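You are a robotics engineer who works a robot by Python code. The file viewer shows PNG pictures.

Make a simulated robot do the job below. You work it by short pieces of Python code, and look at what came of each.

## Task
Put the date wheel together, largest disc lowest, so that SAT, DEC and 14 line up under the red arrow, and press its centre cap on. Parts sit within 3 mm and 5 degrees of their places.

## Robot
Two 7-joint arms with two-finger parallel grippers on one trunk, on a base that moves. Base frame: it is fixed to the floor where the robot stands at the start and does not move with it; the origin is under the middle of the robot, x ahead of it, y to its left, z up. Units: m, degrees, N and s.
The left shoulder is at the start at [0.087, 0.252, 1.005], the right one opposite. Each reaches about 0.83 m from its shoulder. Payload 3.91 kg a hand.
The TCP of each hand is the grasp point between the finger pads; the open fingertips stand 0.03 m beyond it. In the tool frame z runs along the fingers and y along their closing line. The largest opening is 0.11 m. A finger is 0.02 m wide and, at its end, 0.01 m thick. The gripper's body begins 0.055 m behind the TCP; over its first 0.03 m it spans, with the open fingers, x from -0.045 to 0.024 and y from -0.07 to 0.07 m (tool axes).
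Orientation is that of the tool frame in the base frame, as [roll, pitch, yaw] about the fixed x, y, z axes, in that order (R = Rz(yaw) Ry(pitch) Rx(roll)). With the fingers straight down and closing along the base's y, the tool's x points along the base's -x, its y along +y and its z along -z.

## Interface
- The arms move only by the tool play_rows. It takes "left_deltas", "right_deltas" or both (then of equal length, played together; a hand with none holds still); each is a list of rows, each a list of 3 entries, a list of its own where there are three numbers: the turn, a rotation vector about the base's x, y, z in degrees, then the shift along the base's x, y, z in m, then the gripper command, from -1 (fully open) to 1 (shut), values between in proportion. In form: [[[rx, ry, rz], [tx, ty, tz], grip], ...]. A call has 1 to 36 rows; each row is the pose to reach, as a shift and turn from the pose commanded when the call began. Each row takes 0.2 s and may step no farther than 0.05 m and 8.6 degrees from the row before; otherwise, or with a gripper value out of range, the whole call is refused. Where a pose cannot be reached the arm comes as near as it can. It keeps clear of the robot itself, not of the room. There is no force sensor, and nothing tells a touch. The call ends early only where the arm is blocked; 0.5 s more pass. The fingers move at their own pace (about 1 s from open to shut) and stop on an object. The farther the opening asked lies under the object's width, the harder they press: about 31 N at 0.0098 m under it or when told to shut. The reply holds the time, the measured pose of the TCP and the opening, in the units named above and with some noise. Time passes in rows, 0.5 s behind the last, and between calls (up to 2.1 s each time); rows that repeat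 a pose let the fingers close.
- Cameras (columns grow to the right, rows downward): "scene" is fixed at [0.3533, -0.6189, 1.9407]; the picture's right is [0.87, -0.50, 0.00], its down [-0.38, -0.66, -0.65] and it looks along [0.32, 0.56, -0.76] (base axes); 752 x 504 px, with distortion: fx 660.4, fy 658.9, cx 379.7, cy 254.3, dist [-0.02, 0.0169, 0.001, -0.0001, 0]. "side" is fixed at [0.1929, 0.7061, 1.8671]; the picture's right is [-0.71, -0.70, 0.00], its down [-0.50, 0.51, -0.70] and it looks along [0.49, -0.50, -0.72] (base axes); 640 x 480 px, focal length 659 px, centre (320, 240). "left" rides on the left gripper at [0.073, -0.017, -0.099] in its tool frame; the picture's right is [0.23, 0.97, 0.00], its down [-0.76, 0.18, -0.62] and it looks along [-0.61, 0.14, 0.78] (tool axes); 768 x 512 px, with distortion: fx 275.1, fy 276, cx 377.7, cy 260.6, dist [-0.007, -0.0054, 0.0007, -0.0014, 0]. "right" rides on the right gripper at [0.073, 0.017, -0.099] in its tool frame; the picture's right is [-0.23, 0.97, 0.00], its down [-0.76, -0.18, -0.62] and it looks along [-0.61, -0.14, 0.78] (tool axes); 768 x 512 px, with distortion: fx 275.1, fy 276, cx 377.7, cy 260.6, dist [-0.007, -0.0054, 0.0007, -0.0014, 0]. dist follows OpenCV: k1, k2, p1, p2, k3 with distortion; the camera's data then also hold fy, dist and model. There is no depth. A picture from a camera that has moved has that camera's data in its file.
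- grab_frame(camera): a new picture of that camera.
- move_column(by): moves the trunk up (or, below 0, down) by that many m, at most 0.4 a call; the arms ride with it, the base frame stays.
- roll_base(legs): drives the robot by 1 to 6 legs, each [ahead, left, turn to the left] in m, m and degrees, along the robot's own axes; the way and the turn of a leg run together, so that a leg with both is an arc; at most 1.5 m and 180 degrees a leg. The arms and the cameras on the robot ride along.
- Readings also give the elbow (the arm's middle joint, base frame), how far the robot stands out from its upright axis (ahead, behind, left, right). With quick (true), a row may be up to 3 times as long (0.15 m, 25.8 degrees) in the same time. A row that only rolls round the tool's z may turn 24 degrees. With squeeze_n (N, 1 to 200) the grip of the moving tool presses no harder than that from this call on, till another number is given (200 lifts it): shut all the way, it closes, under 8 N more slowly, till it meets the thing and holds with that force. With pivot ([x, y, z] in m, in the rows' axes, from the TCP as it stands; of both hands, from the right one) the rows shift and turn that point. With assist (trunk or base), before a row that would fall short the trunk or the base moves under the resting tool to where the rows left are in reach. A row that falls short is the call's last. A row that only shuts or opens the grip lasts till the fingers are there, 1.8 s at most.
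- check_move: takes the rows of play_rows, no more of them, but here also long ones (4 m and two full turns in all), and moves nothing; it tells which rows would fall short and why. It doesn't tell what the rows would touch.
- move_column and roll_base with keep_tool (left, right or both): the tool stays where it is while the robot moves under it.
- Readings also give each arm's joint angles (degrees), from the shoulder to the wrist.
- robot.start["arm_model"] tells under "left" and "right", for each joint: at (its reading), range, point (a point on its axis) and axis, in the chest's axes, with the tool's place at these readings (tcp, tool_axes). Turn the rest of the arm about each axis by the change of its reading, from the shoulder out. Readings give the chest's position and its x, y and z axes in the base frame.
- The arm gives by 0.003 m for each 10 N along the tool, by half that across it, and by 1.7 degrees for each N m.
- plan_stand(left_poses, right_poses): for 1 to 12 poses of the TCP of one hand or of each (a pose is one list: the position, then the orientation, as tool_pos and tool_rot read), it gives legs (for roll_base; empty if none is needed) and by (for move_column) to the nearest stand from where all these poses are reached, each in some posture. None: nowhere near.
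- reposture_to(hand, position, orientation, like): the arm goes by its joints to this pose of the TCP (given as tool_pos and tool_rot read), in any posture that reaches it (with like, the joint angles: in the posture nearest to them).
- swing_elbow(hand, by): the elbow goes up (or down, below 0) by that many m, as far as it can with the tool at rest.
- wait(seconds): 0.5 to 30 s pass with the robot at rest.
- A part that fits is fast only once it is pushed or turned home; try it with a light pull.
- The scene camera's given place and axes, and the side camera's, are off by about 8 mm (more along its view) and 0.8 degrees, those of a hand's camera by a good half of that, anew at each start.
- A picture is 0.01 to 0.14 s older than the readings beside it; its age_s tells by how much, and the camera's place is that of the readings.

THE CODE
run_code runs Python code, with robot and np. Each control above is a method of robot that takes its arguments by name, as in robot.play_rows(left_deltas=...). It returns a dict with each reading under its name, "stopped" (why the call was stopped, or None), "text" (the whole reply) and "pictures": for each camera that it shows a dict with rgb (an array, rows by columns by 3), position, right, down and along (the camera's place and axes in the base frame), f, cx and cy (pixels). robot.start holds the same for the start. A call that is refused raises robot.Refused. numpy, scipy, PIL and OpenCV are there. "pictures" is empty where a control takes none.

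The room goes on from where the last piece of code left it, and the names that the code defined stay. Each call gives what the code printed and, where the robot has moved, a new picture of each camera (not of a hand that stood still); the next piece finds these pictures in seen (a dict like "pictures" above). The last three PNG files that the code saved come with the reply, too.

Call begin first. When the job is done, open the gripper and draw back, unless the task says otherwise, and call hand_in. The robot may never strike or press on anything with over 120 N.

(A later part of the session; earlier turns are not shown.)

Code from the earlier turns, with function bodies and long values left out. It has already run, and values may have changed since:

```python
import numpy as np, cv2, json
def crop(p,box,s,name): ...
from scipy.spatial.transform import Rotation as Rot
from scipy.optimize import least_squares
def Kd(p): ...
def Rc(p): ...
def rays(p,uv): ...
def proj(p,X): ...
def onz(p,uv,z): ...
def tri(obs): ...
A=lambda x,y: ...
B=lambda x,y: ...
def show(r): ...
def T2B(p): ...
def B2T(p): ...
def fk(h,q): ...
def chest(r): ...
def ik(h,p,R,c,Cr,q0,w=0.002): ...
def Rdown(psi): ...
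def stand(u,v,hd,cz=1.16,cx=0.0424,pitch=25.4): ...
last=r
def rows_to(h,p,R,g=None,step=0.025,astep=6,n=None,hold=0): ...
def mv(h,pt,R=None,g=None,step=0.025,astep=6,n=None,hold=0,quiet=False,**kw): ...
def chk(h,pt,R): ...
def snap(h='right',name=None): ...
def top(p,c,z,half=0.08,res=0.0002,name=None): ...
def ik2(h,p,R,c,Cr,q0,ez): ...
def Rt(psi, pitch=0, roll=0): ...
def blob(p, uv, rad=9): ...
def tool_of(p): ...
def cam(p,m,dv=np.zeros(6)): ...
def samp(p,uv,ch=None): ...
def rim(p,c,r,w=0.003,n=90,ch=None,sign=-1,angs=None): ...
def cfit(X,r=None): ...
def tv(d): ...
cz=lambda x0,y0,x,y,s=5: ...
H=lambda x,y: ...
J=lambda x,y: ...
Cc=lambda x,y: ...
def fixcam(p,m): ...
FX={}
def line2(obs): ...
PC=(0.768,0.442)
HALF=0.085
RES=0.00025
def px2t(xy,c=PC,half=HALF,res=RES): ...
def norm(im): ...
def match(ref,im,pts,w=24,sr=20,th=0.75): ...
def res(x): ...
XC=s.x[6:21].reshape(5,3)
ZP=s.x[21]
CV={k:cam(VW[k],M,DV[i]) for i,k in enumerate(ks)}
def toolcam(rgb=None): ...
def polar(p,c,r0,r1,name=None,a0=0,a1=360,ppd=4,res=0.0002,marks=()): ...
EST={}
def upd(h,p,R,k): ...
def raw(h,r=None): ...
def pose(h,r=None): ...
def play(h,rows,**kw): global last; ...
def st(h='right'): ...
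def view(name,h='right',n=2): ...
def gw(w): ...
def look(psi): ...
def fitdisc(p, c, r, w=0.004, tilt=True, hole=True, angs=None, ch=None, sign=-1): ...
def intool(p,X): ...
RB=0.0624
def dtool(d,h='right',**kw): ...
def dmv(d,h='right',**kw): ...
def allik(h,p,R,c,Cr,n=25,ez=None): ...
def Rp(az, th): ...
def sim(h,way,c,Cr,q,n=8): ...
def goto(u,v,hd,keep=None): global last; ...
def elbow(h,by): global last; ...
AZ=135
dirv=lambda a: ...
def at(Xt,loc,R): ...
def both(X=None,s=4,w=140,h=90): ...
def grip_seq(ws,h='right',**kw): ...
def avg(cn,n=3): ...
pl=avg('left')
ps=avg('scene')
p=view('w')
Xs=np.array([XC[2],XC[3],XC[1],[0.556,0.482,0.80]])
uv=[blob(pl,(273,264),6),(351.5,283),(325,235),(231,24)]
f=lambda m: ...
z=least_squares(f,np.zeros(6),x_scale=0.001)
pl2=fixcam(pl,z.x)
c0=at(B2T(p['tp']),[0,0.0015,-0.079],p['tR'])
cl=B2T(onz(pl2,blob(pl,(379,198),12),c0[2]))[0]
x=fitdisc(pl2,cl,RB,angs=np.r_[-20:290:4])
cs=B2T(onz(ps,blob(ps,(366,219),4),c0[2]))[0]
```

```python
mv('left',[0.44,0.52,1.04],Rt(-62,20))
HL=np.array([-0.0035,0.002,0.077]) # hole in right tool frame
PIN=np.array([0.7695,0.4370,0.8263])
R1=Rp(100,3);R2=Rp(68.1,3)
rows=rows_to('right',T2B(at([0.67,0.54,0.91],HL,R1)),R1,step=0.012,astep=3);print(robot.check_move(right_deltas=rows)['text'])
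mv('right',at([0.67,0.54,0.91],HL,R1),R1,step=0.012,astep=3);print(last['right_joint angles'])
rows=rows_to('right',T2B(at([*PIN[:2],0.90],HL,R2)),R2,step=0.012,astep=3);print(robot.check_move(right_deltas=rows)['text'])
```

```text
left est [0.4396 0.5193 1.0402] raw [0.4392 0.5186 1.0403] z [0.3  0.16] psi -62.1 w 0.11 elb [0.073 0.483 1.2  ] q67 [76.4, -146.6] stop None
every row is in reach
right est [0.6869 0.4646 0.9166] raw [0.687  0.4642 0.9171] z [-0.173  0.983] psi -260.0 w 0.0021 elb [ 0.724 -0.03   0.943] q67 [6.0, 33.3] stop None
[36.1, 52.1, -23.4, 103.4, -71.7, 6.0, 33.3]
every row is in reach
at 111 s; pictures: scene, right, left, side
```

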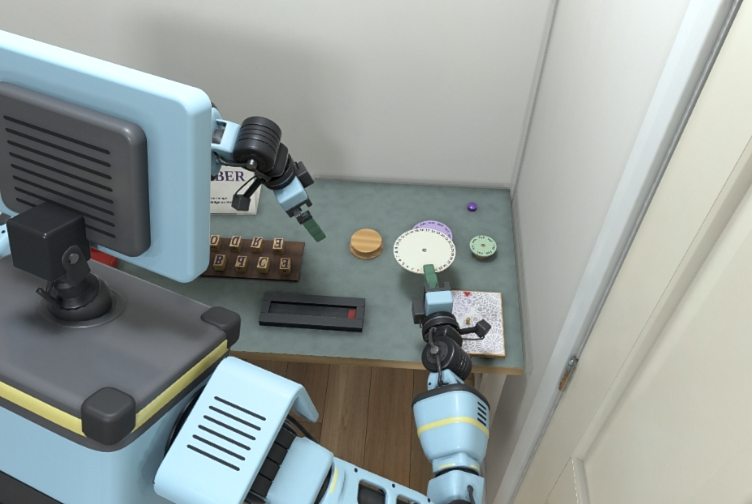

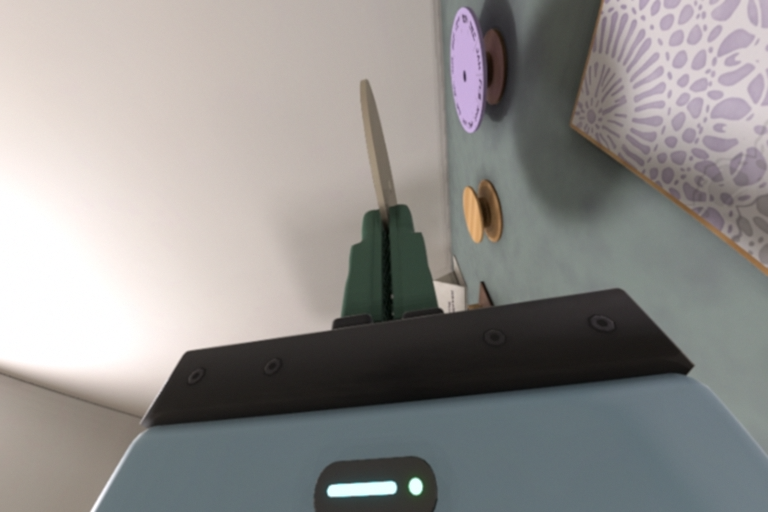

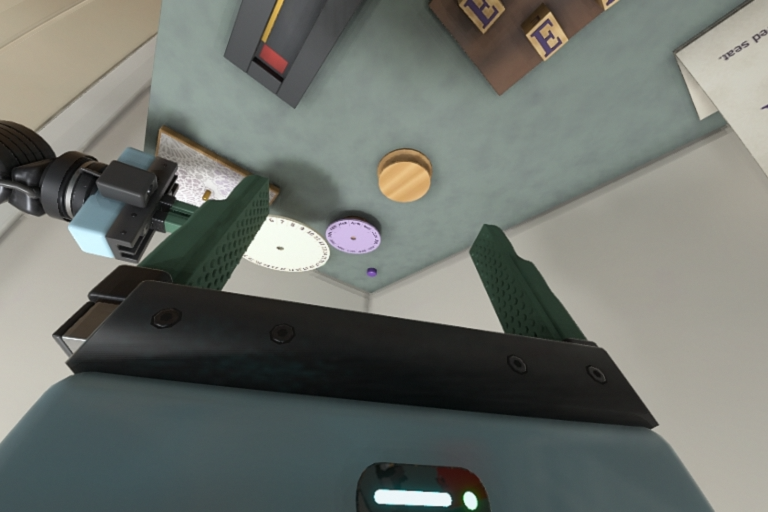

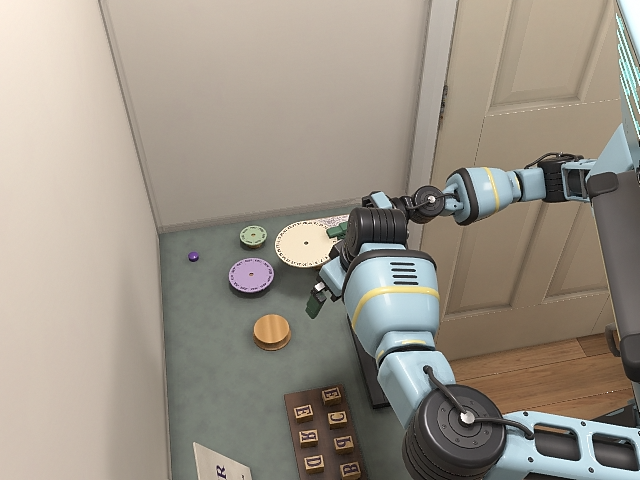

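```python
mv('right',at([*PIN[:2],0.90],HL,R2),R2,step=0.012,astep=3);print(last['right_joint angles'])
goto(0.25,0.0,-45,'both');print(last['right_joint angles'],last['left_joint angles'])
```

```text
right est [0.7438 0.3642 0.9069] raw [0.7435 0.3639 0.9078] z [0.372 0.927] psi 68.1 w 0.0021 elb [ 0.766 -0.08   1.034] q67 [-47.5, 23.9] stop None
[31.0, 72.9, -41.8, 120.2, -49.1, -47.5, 23.9]
[0.006467937692034782, -0.05164517097413503, -25.0]
[ 0.2523 -0.0001  0.    ] -45.1 None
right est [0.7434 0.3638 0.9052] raw [0.7434 0.3638 0.9052] z [0.376 0.925] psi 67.9 w 0.0021 elb [ 0.715 -0.118  0.924] q67 [-34.4, -8.8] stop None
left est [0.4396 0.5198 1.0411] raw [0.4396 0.5198 1.0411] z [0.305 0.159] psi -62.2 w 0.11 elb [0.083 0.552 1.187] q67 [81.0, -134.7] stop None
[61.8, 33.2, -61.5, 102.5, -34.1, -34.4, -8.8] [125.1, 55.3, -89.2, 117.0, -95.2, 81.0, -134.7]
at 118 s; pictures: scene, right, side
```

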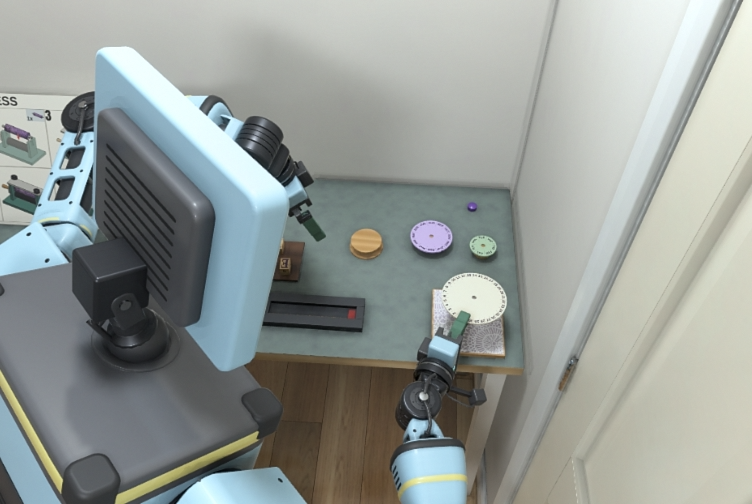

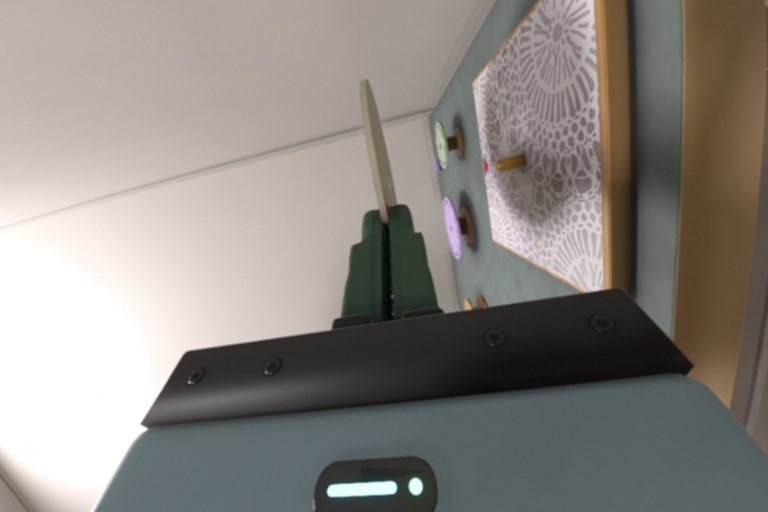

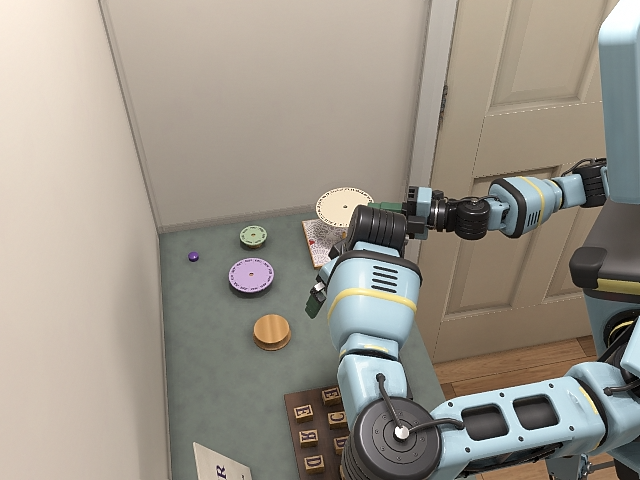

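```python
mv('right',at([*PIN[:2],0.85],HL,R2),R2,step=0.01,astep=3,hold=1)
c,Cr=chest(last);ql=np.array(last['left_joint angles'])
sim('left',[([0.44,0.52,1.04],Rt(-62,20)),([0.60,0.48,0.97],Rt(-90,22)),([0.68,0.47,0.93],Rt(-92,22))],c,Cr,ql)
mv('left',[0.60,0.48,0.97],Rt(-90,22))
chk('left',[0.68,0.47,0.93],Rt(-92,22))
mv('left',[0.68,0.47,0.93],Rt(-92,22),hold=2)
p=view('w');pl,pr=both(PIN,s=4,w=140,h=110)
```

```text
right est [0.7445 0.3644 0.8561] raw [0.7457 0.3642 0.8564] z [0.373 0.926] psi 68.1 w 0.0021 elb [ 0.686 -0.119  0.894] q67 [-28.1, -2.6] stop None
   [0.44 0.52 1.04] [ 125.   55.  -89.  117.  -95.   81. -134.] err 0.0 elb [0.08 0.55 1.19] umax 0.08
   [0.6  0.48 0.97] [ 116.   31.  -91.   92.  -96.   68. -163.] err 0.0 elb [0.23 0.54 1.15] umax 0.23
   [0.68 0.47 0.93] [ 112.   16.  -93.   71.  -95.   64. -171.] err 0.0 elb [0.3  0.5  1.13] umax 0.3
left est [0.6008 0.48   0.97  ] raw [0.6017 0.48   0.97  ] z [ 0.373 -0.002] psi -89.8 w 0.11 elb [0.225 0.535 1.148] q67 [68.2, -162.8] stop None
every row is in reach
left est [0.6796 0.4699 0.9303] raw [0.6792 0.4697 0.9305] z [ 0.374 -0.012] psi -92.0 w 0.11 elb [0.301 0.498 1.125] q67 [64.9, -170.9] stop None
at 123 s; pictures: scene, right, left, side, a.png, b.png
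```

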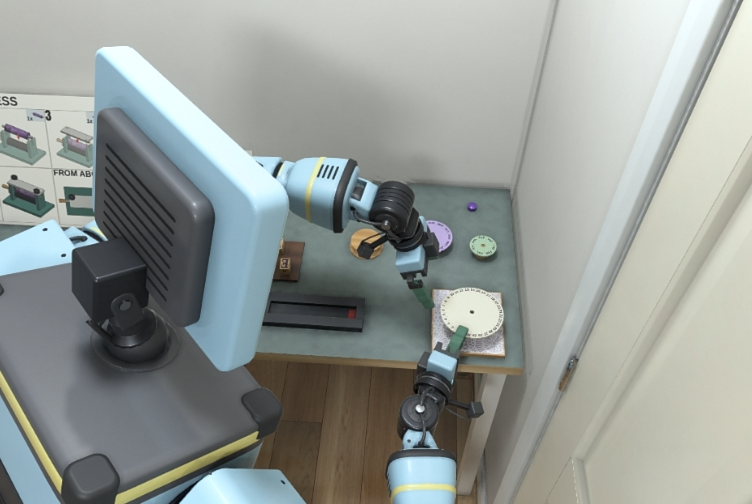

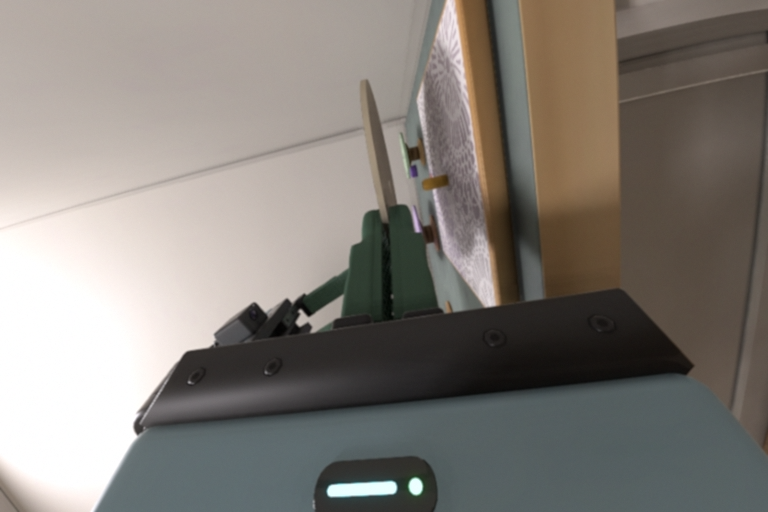

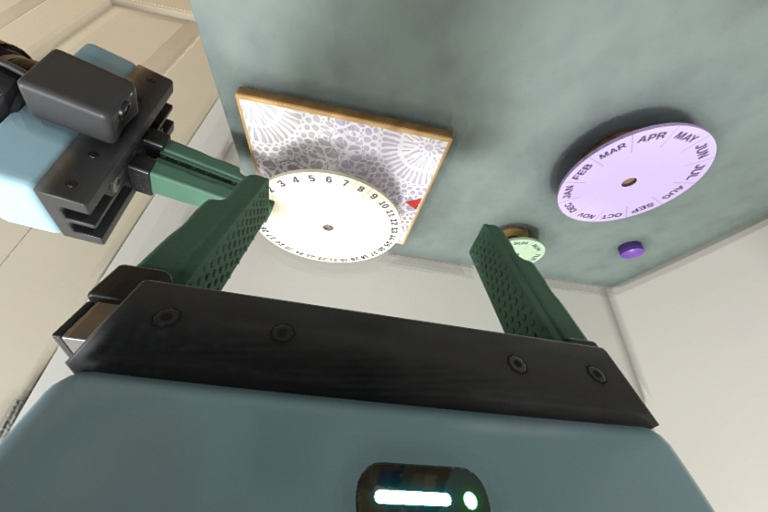

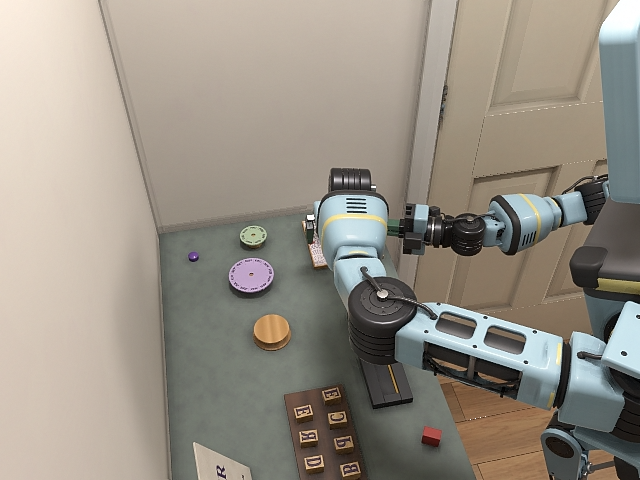

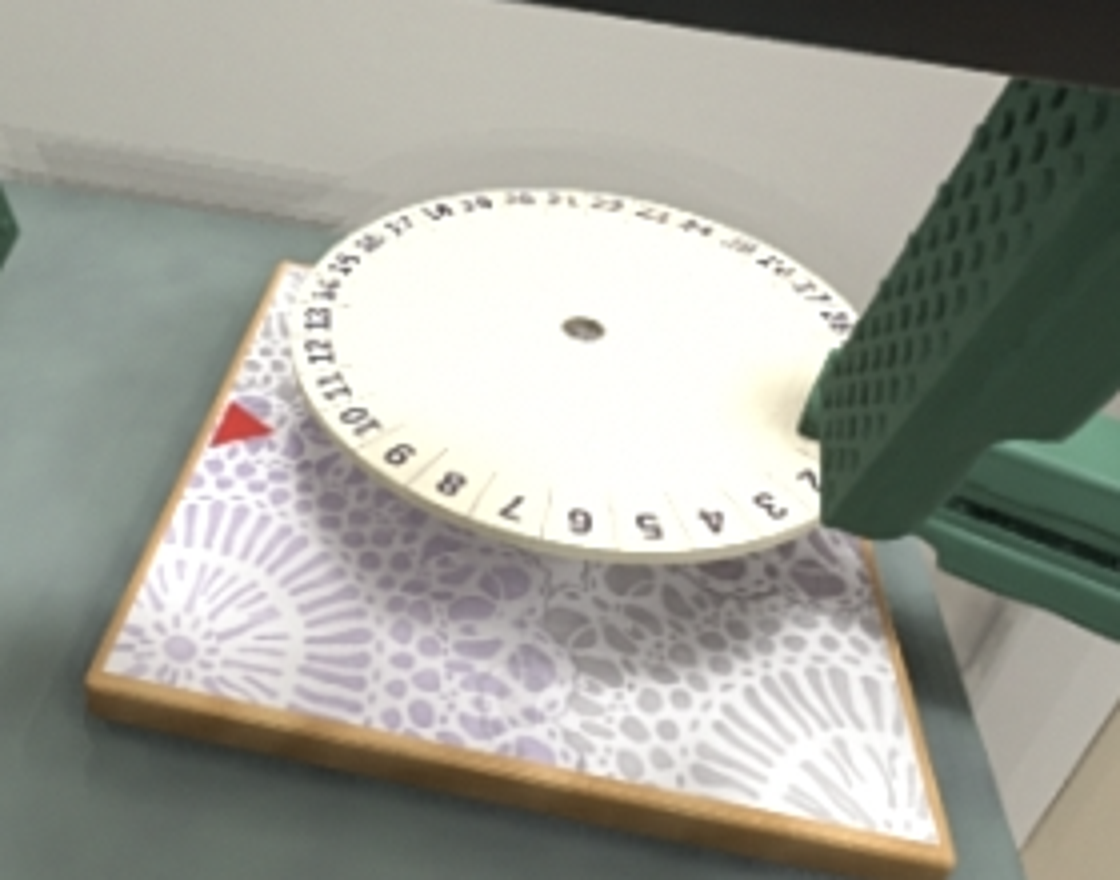

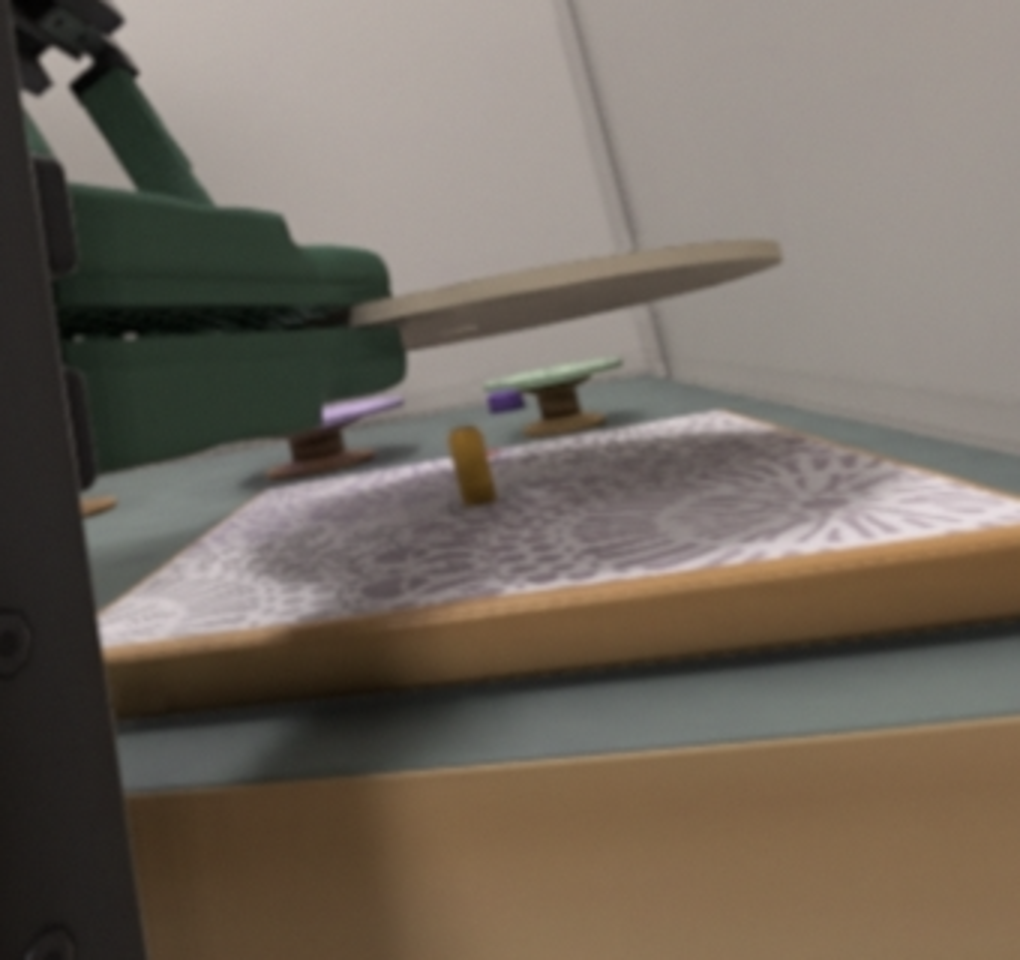

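```python
REFIM=top(CV['m'],PC,ZP,HALF,RES);REF=norm(REFIM)
PTS=[(x,y) for x in range(90,610,40) for y in range(70,620,40) if np.hypot(x-360,y-360)>55 and not (x>320 and y<85)]
def reg(p,sr=20,sig=(0.005,0.009),rmin=0.0,th=0.7,w=22,extra=()):
    q=p
    pts_=[a for a in PTS if np.hypot(*(px2t(a)[0]-PIN[:2]))>rmin]
    for it in range(2):
        mt=match(REF,norm(top(q,PC,ZP,HALF,RES)),pts_,w=w,sr=sr if it==0 else 8,th=th)
        if len(mt)<4: print('reg: few',len(mt));return q
        X=T2B(np.c_[px2t([pts_[i] for i in mt]),np.full(len(mt),ZP)]);uv=proj(q,T2B(np.c_[px2t(list(mt.values())),np.full(len(mt),ZP)]))
        f=lambda m:np.r_[m[:3]/sig[0],m[3:]/sig[1],((proj(fixcam(p,m),X)-uv)/0.25).ravel(),np.ravel([(proj(fixcam(p,m),T2B(a))[0]-b)/0.5 for a,b in extra])]
        z=least_squares(f,np.zeros(6),x_scale=0.001,loss='cauchy' if it else 'soft_l1');q=fixcam(p,z.x)
    print('reg',len(mt),(z.x*1000).round(1),np.median(abs(z.fun[6:])).round(2));return q
pl=avg('left');pl2=reg(pl,sr=30,extra=[(XC[1],blob(pl,(629,182),12))])
top(pl2,PC,ZP,HALF,RES,'a.png')
hu=blob(pl,(328,227.5),10)
cl=B2T(onz(pl2,hu,0.852))[0];x=fitdisc(pl2,cl,RB,angs=np.r_[-30:60:4,110:200:4]);print(cl,x)
rb=lambda x,y:(280+y/3-.5,340-x/3-.5)
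hr=rb(462,328);ptr=rb(465,427)
print('pin top in right',proj(p,T2B(PIN)),ptr,'hole',hr)
ps=avg('scene')
print(tri([(pl2,hu),(p,hr)]),B2T(tri([(pl2,hu),(p,hr)])[0]))
crop(p,(370,160,450,210),14,'c.png')
```

```text
reg 76 [ 2.  -1.7 -1.8  4.9  3.   7.1] 0.11
[0.774  0.4362 0.852 ] (array([ 0.7722,  0.4322,  0.8522,  0.0063, -0.0076]), np.float64(4.770661792892621), 44)
pin top in right [[425.611  185.0187]] (421.83333333333337, 184.5) hole (388.8333333333333, 185.5)
(array([ 0.8865, -0.0704,  0.8507]), [0.0004, 0.0004]) [0.7751 0.4361 0.8507]
at 123 s; pictures: a.png, c.png
```

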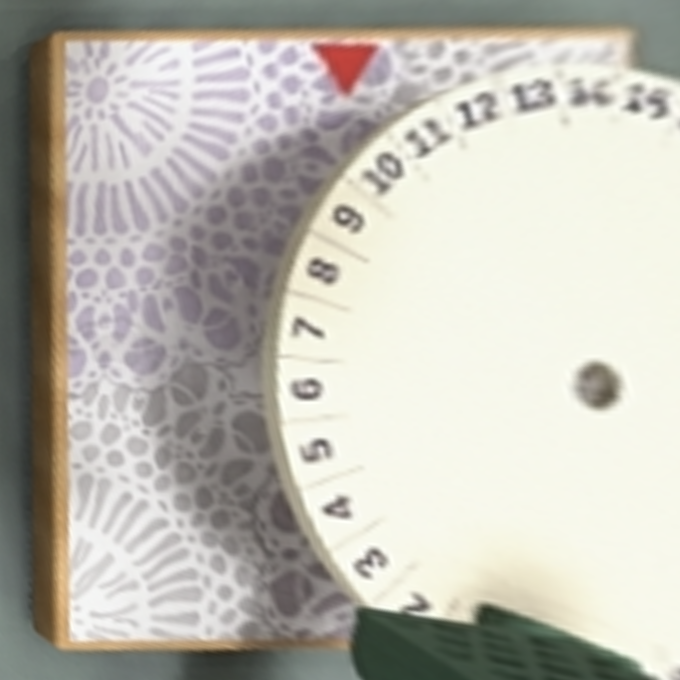

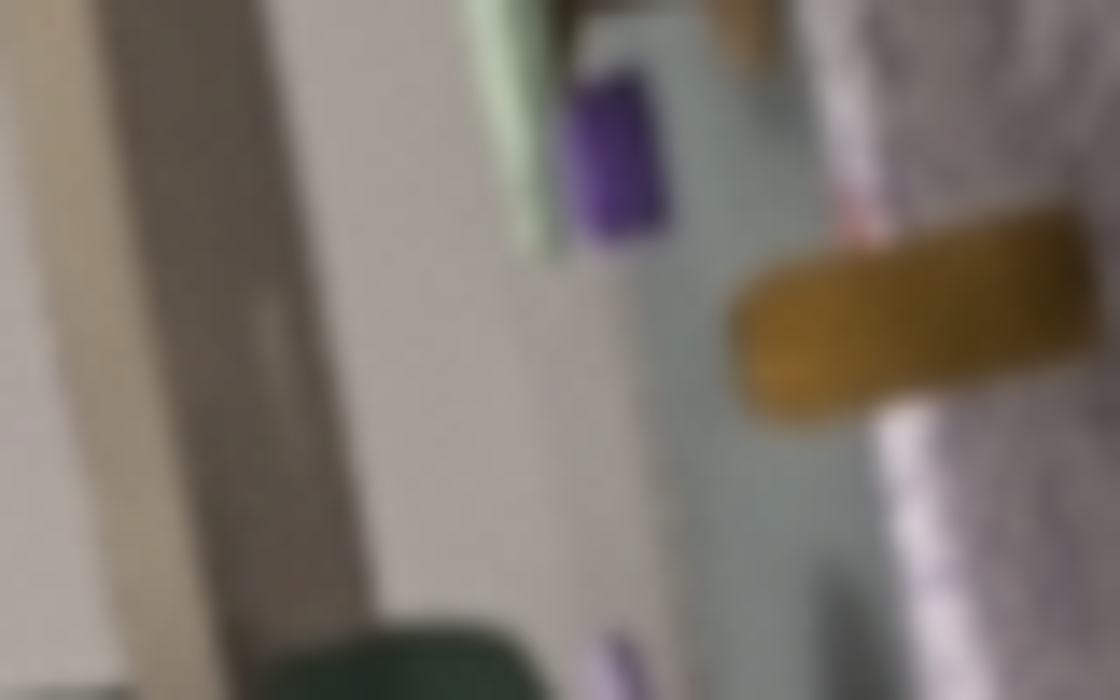

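```python
dmv([-0.0047,0.001,-0.0185],step=0.005,hold=2)
def meas_hole(zg,guess):
    global pl2,p
    p=view('w',n=3);pl=avg('left');pl2=reg(pl,sr=30,extra=[(XC[1],blob(pl,(629,182),12))])
    hu=blob(pl,proj(pl2,T2B([*guess,zg]))[0],10);hr=(389.4,186.4)
    X=B2T(tri([(pl2,hu),(p,hr)])[0]);print('hole',X,'left@z',B2T(onz(pl2,hu,zg))[0],'pin in right',proj(p,T2B(PIN)))
    top(pl2,PIN,zg,0.085,0.0002,'a.png');polar(pl2,[*B2T(onz(pl2,hu,zg))[0]],0.045,0.065,'b.png',marks=[90.4])
    crop(p,(370,160,450,210),14,'c.png')
meas_hole(0.8335,PIN[:2])
```

```text
right est [0.7401 0.3653 0.8375] raw [0.7393 0.3645 0.8382] z [0.375 0.926] psi 68.0 w 0.0021 elb [ 0.67  -0.115  0.888] q67 [-26.2, 0.1] stop None
reg 40 [ 2.  -1.8 -1.9  4.1  3.   7. ] 0.16
hole [0.7694 0.4365 0.832 ] left@z [0.7682 0.4366 0.8335] pin in right [[397.0372 183.9086]]
at 125 s; pictures: scene, right, side, a.png, b.png, c.png
```

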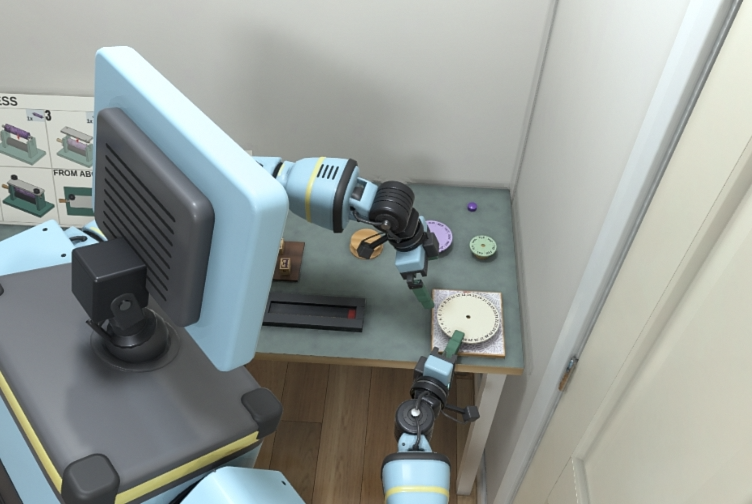

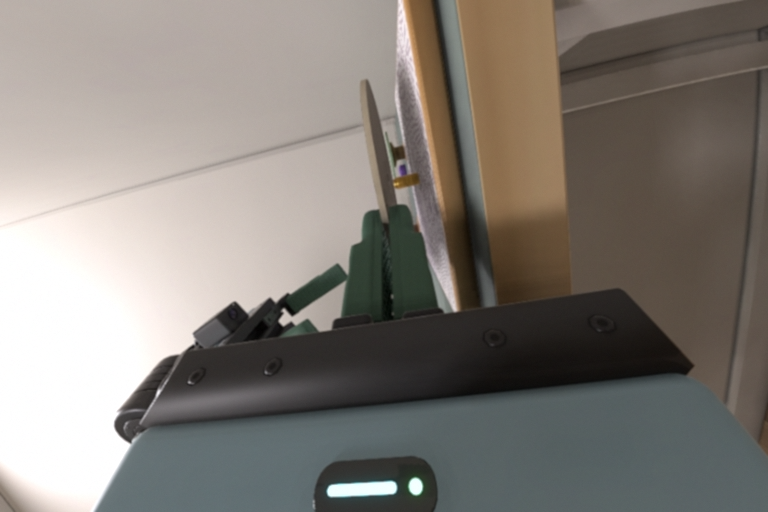

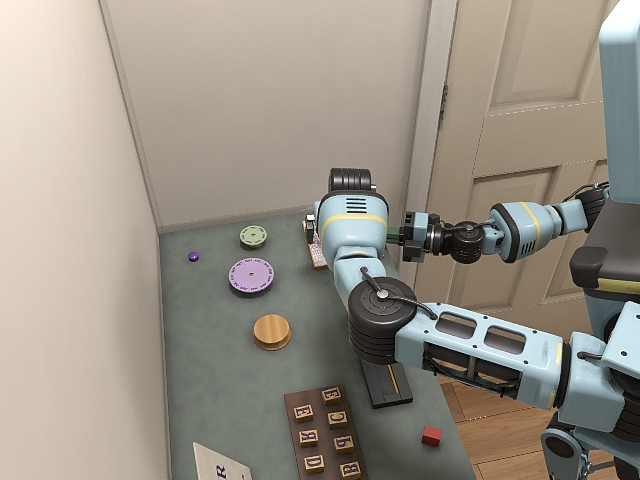

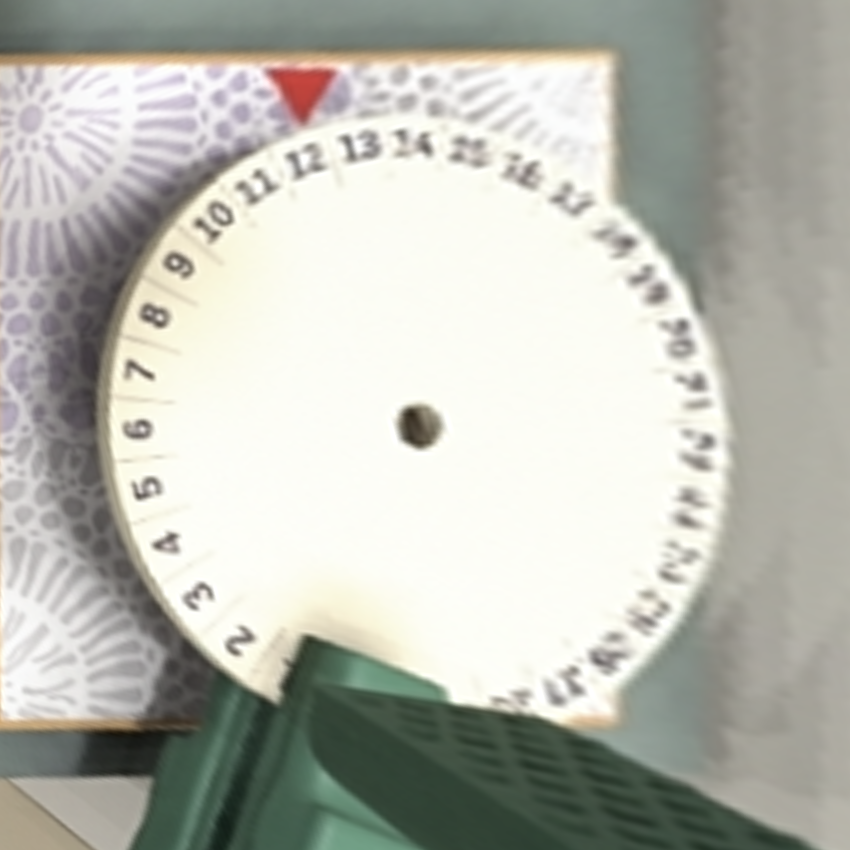

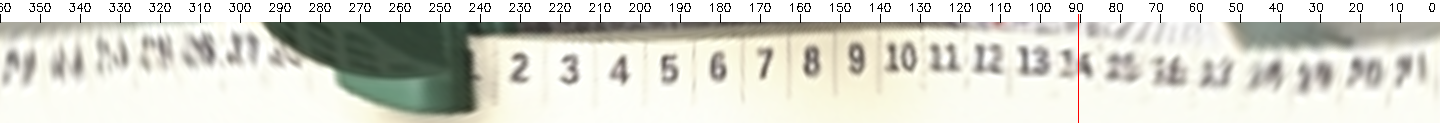

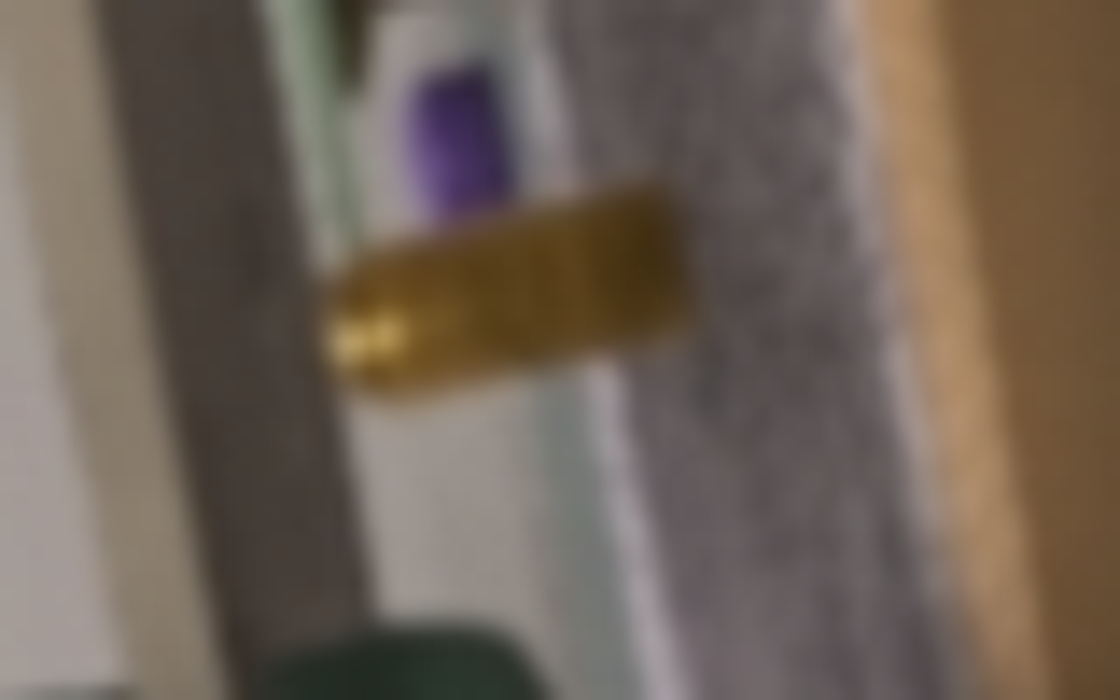

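```python
HL=intool(p,[0.7690,0.4365,0.832]);print(HL)
R3=Rp(70.4,3)
mv('right',at([*PIN[:2],0.8318],HL,R3),R3,n=3,hold=2)
meas_hole(0.832,PIN[:2])
```

```text
[0.0003 0.0013 0.077 ]
right est [0.7434 0.3647 0.8376] raw [0.7429 0.3644 0.8391] z [0.335 0.941] psi 70.4 w 0.0021 elb [ 0.678 -0.122  0.887] q67 [-22.3, 1.4] stop None
reg 40 [ 2.1 -1.7 -1.9  4.   2.6  6.7] 0.14
hole [0.7701 0.4378 0.8321] left@z [0.771  0.4378 0.832 ] pin in right [[397.4443 184.982 ]]
at 126 s; pictures: scene, right, side, a.png, b.png, c.png
```

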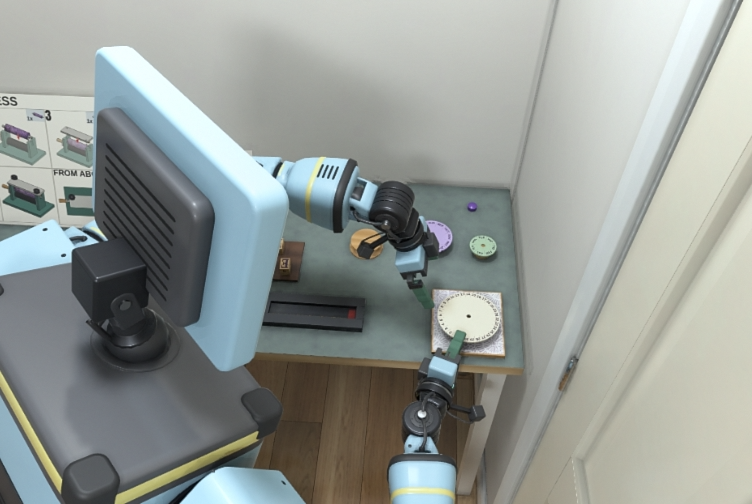

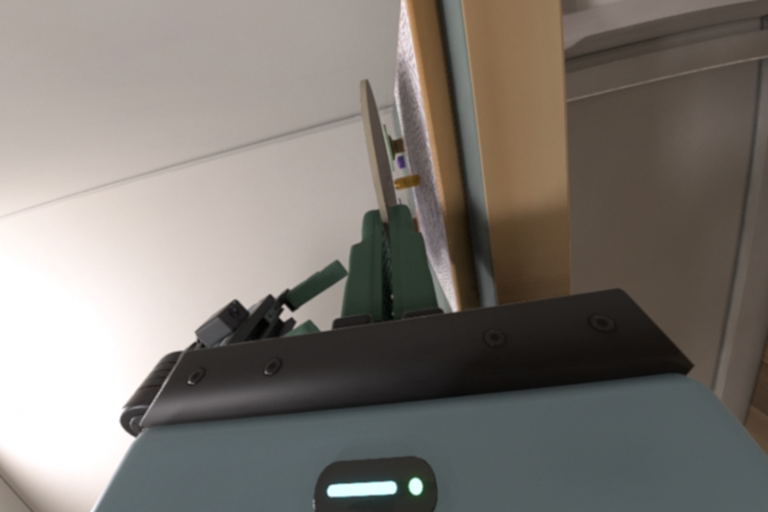

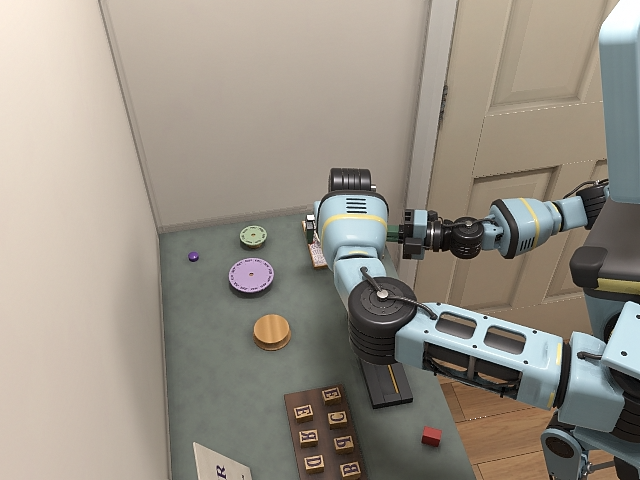

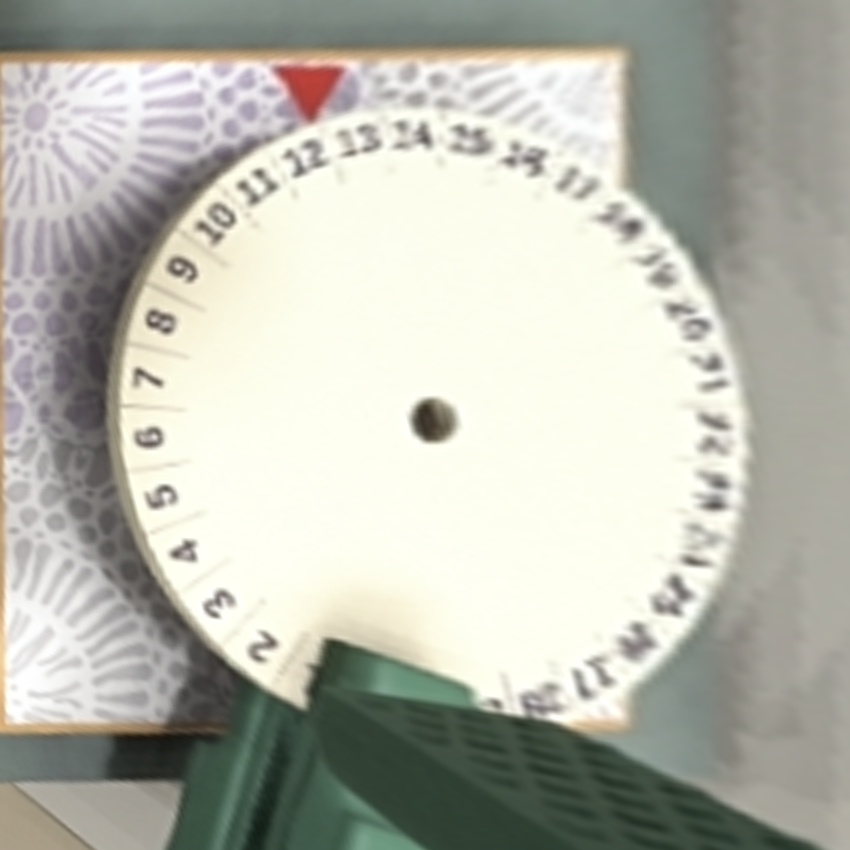

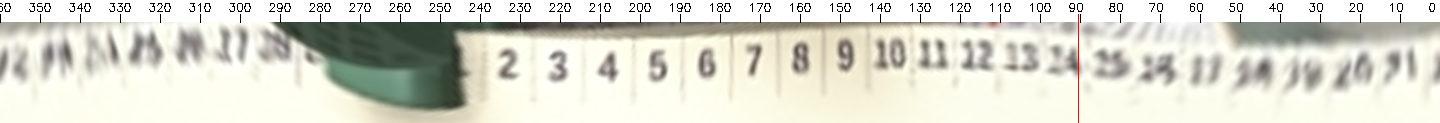

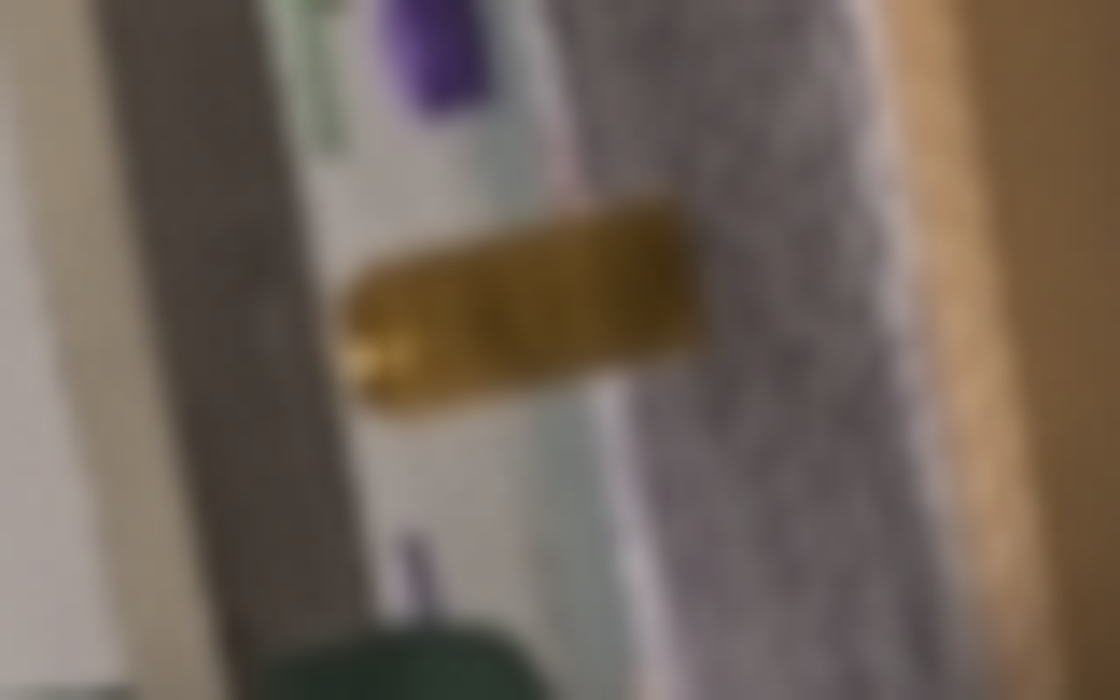

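```python
dmv([0,-0.0007,-0.003],n=2)
dmv([0,0,-0.0045],n=4,hold=2)
p=view('w');pl,pr=both(PIN,s=4,w=140,h=110)
```

```text
right est [0.7435 0.3648 0.8348] raw [0.7428 0.365  0.8362] z [0.334 0.941] psi 70.5 w 0.0021 elb [ 0.673 -0.122  0.886] q67 [-21.9, 1.9] stop None
right est [0.7434 0.3644 0.8307] raw [0.7429 0.3631 0.8317] z [0.334 0.941] psi 70.5 w 0.0021 elb [ 0.673 -0.118  0.886] q67 [-21.2, 2.6] stop None
at 128 s; pictures: scene, right, side, a.png, b.png
```

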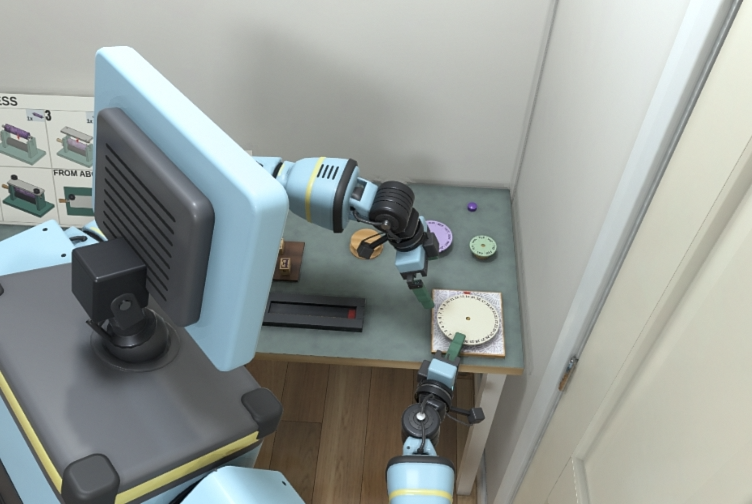

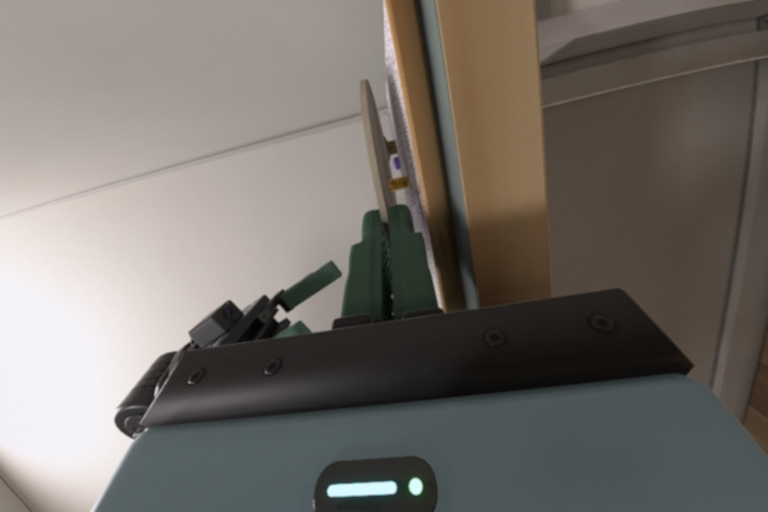

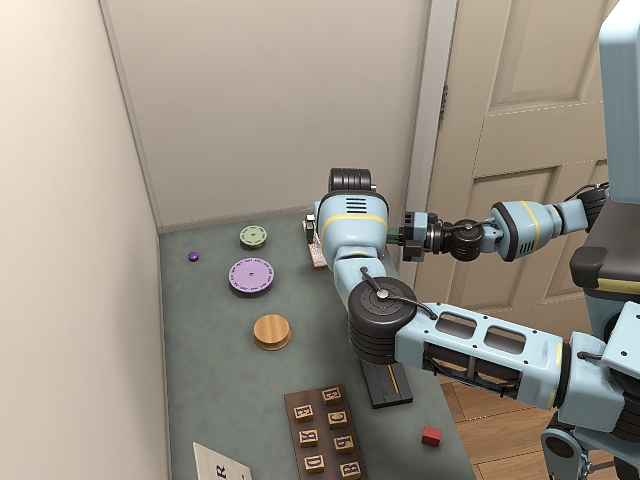

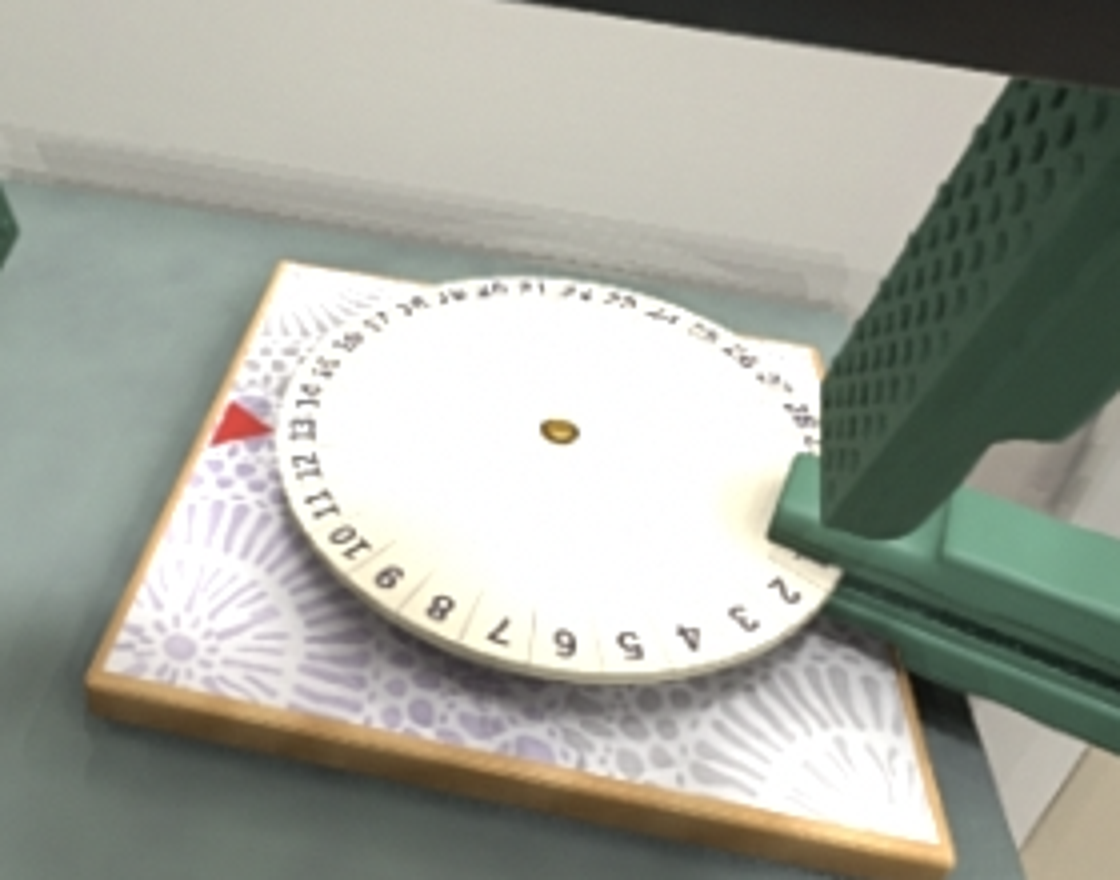

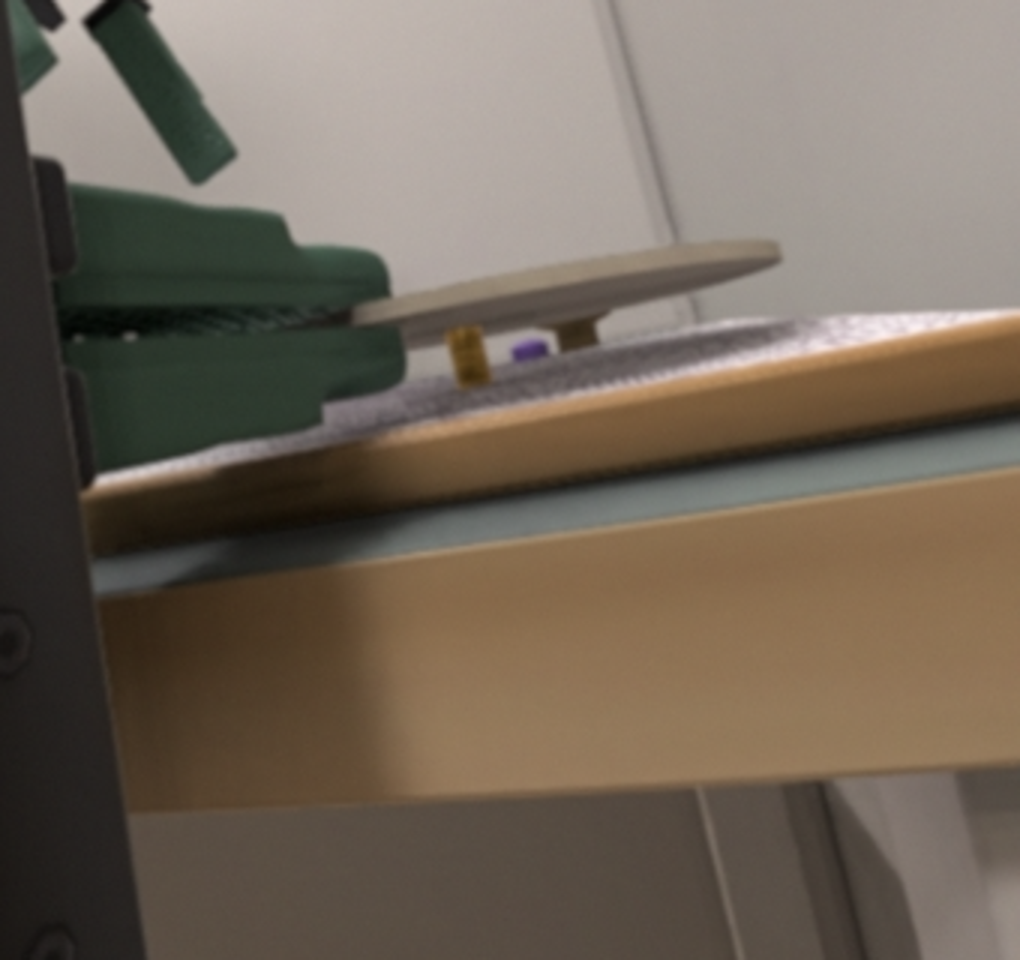

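```python
tp,tR=pose('right');tip=B2T(tp+tR@np.array([0,0,0.029]));R4=Rp(70.4,6)
mv('right',at(tip+[0,0,-0.001],[0,0,0.029],R4),R4,n=4,hold=1)
grip_seq([0.0065,0.0065,0.0065])
pl,pr=both(PIN,s=4,w=140,h=110)
```

```text
right est [0.7431 0.3651 0.8307] raw [0.7427 0.3662 0.8312] z [0.333 0.937] psi 70.4 w 0.0021 elb [ 0.691 -0.118  0.895] q67 [-24.6, -2.1] stop None
right est [0.7432 0.3654 0.8306] raw [0.7435 0.366  0.8303] z [0.333 0.937] psi 70.4 w 0.0062 elb [ 0.691 -0.118  0.895] q67 [-24.6, -2.0] stop None
at 130 s; pictures: scene, right, side, a.png, b.png
```

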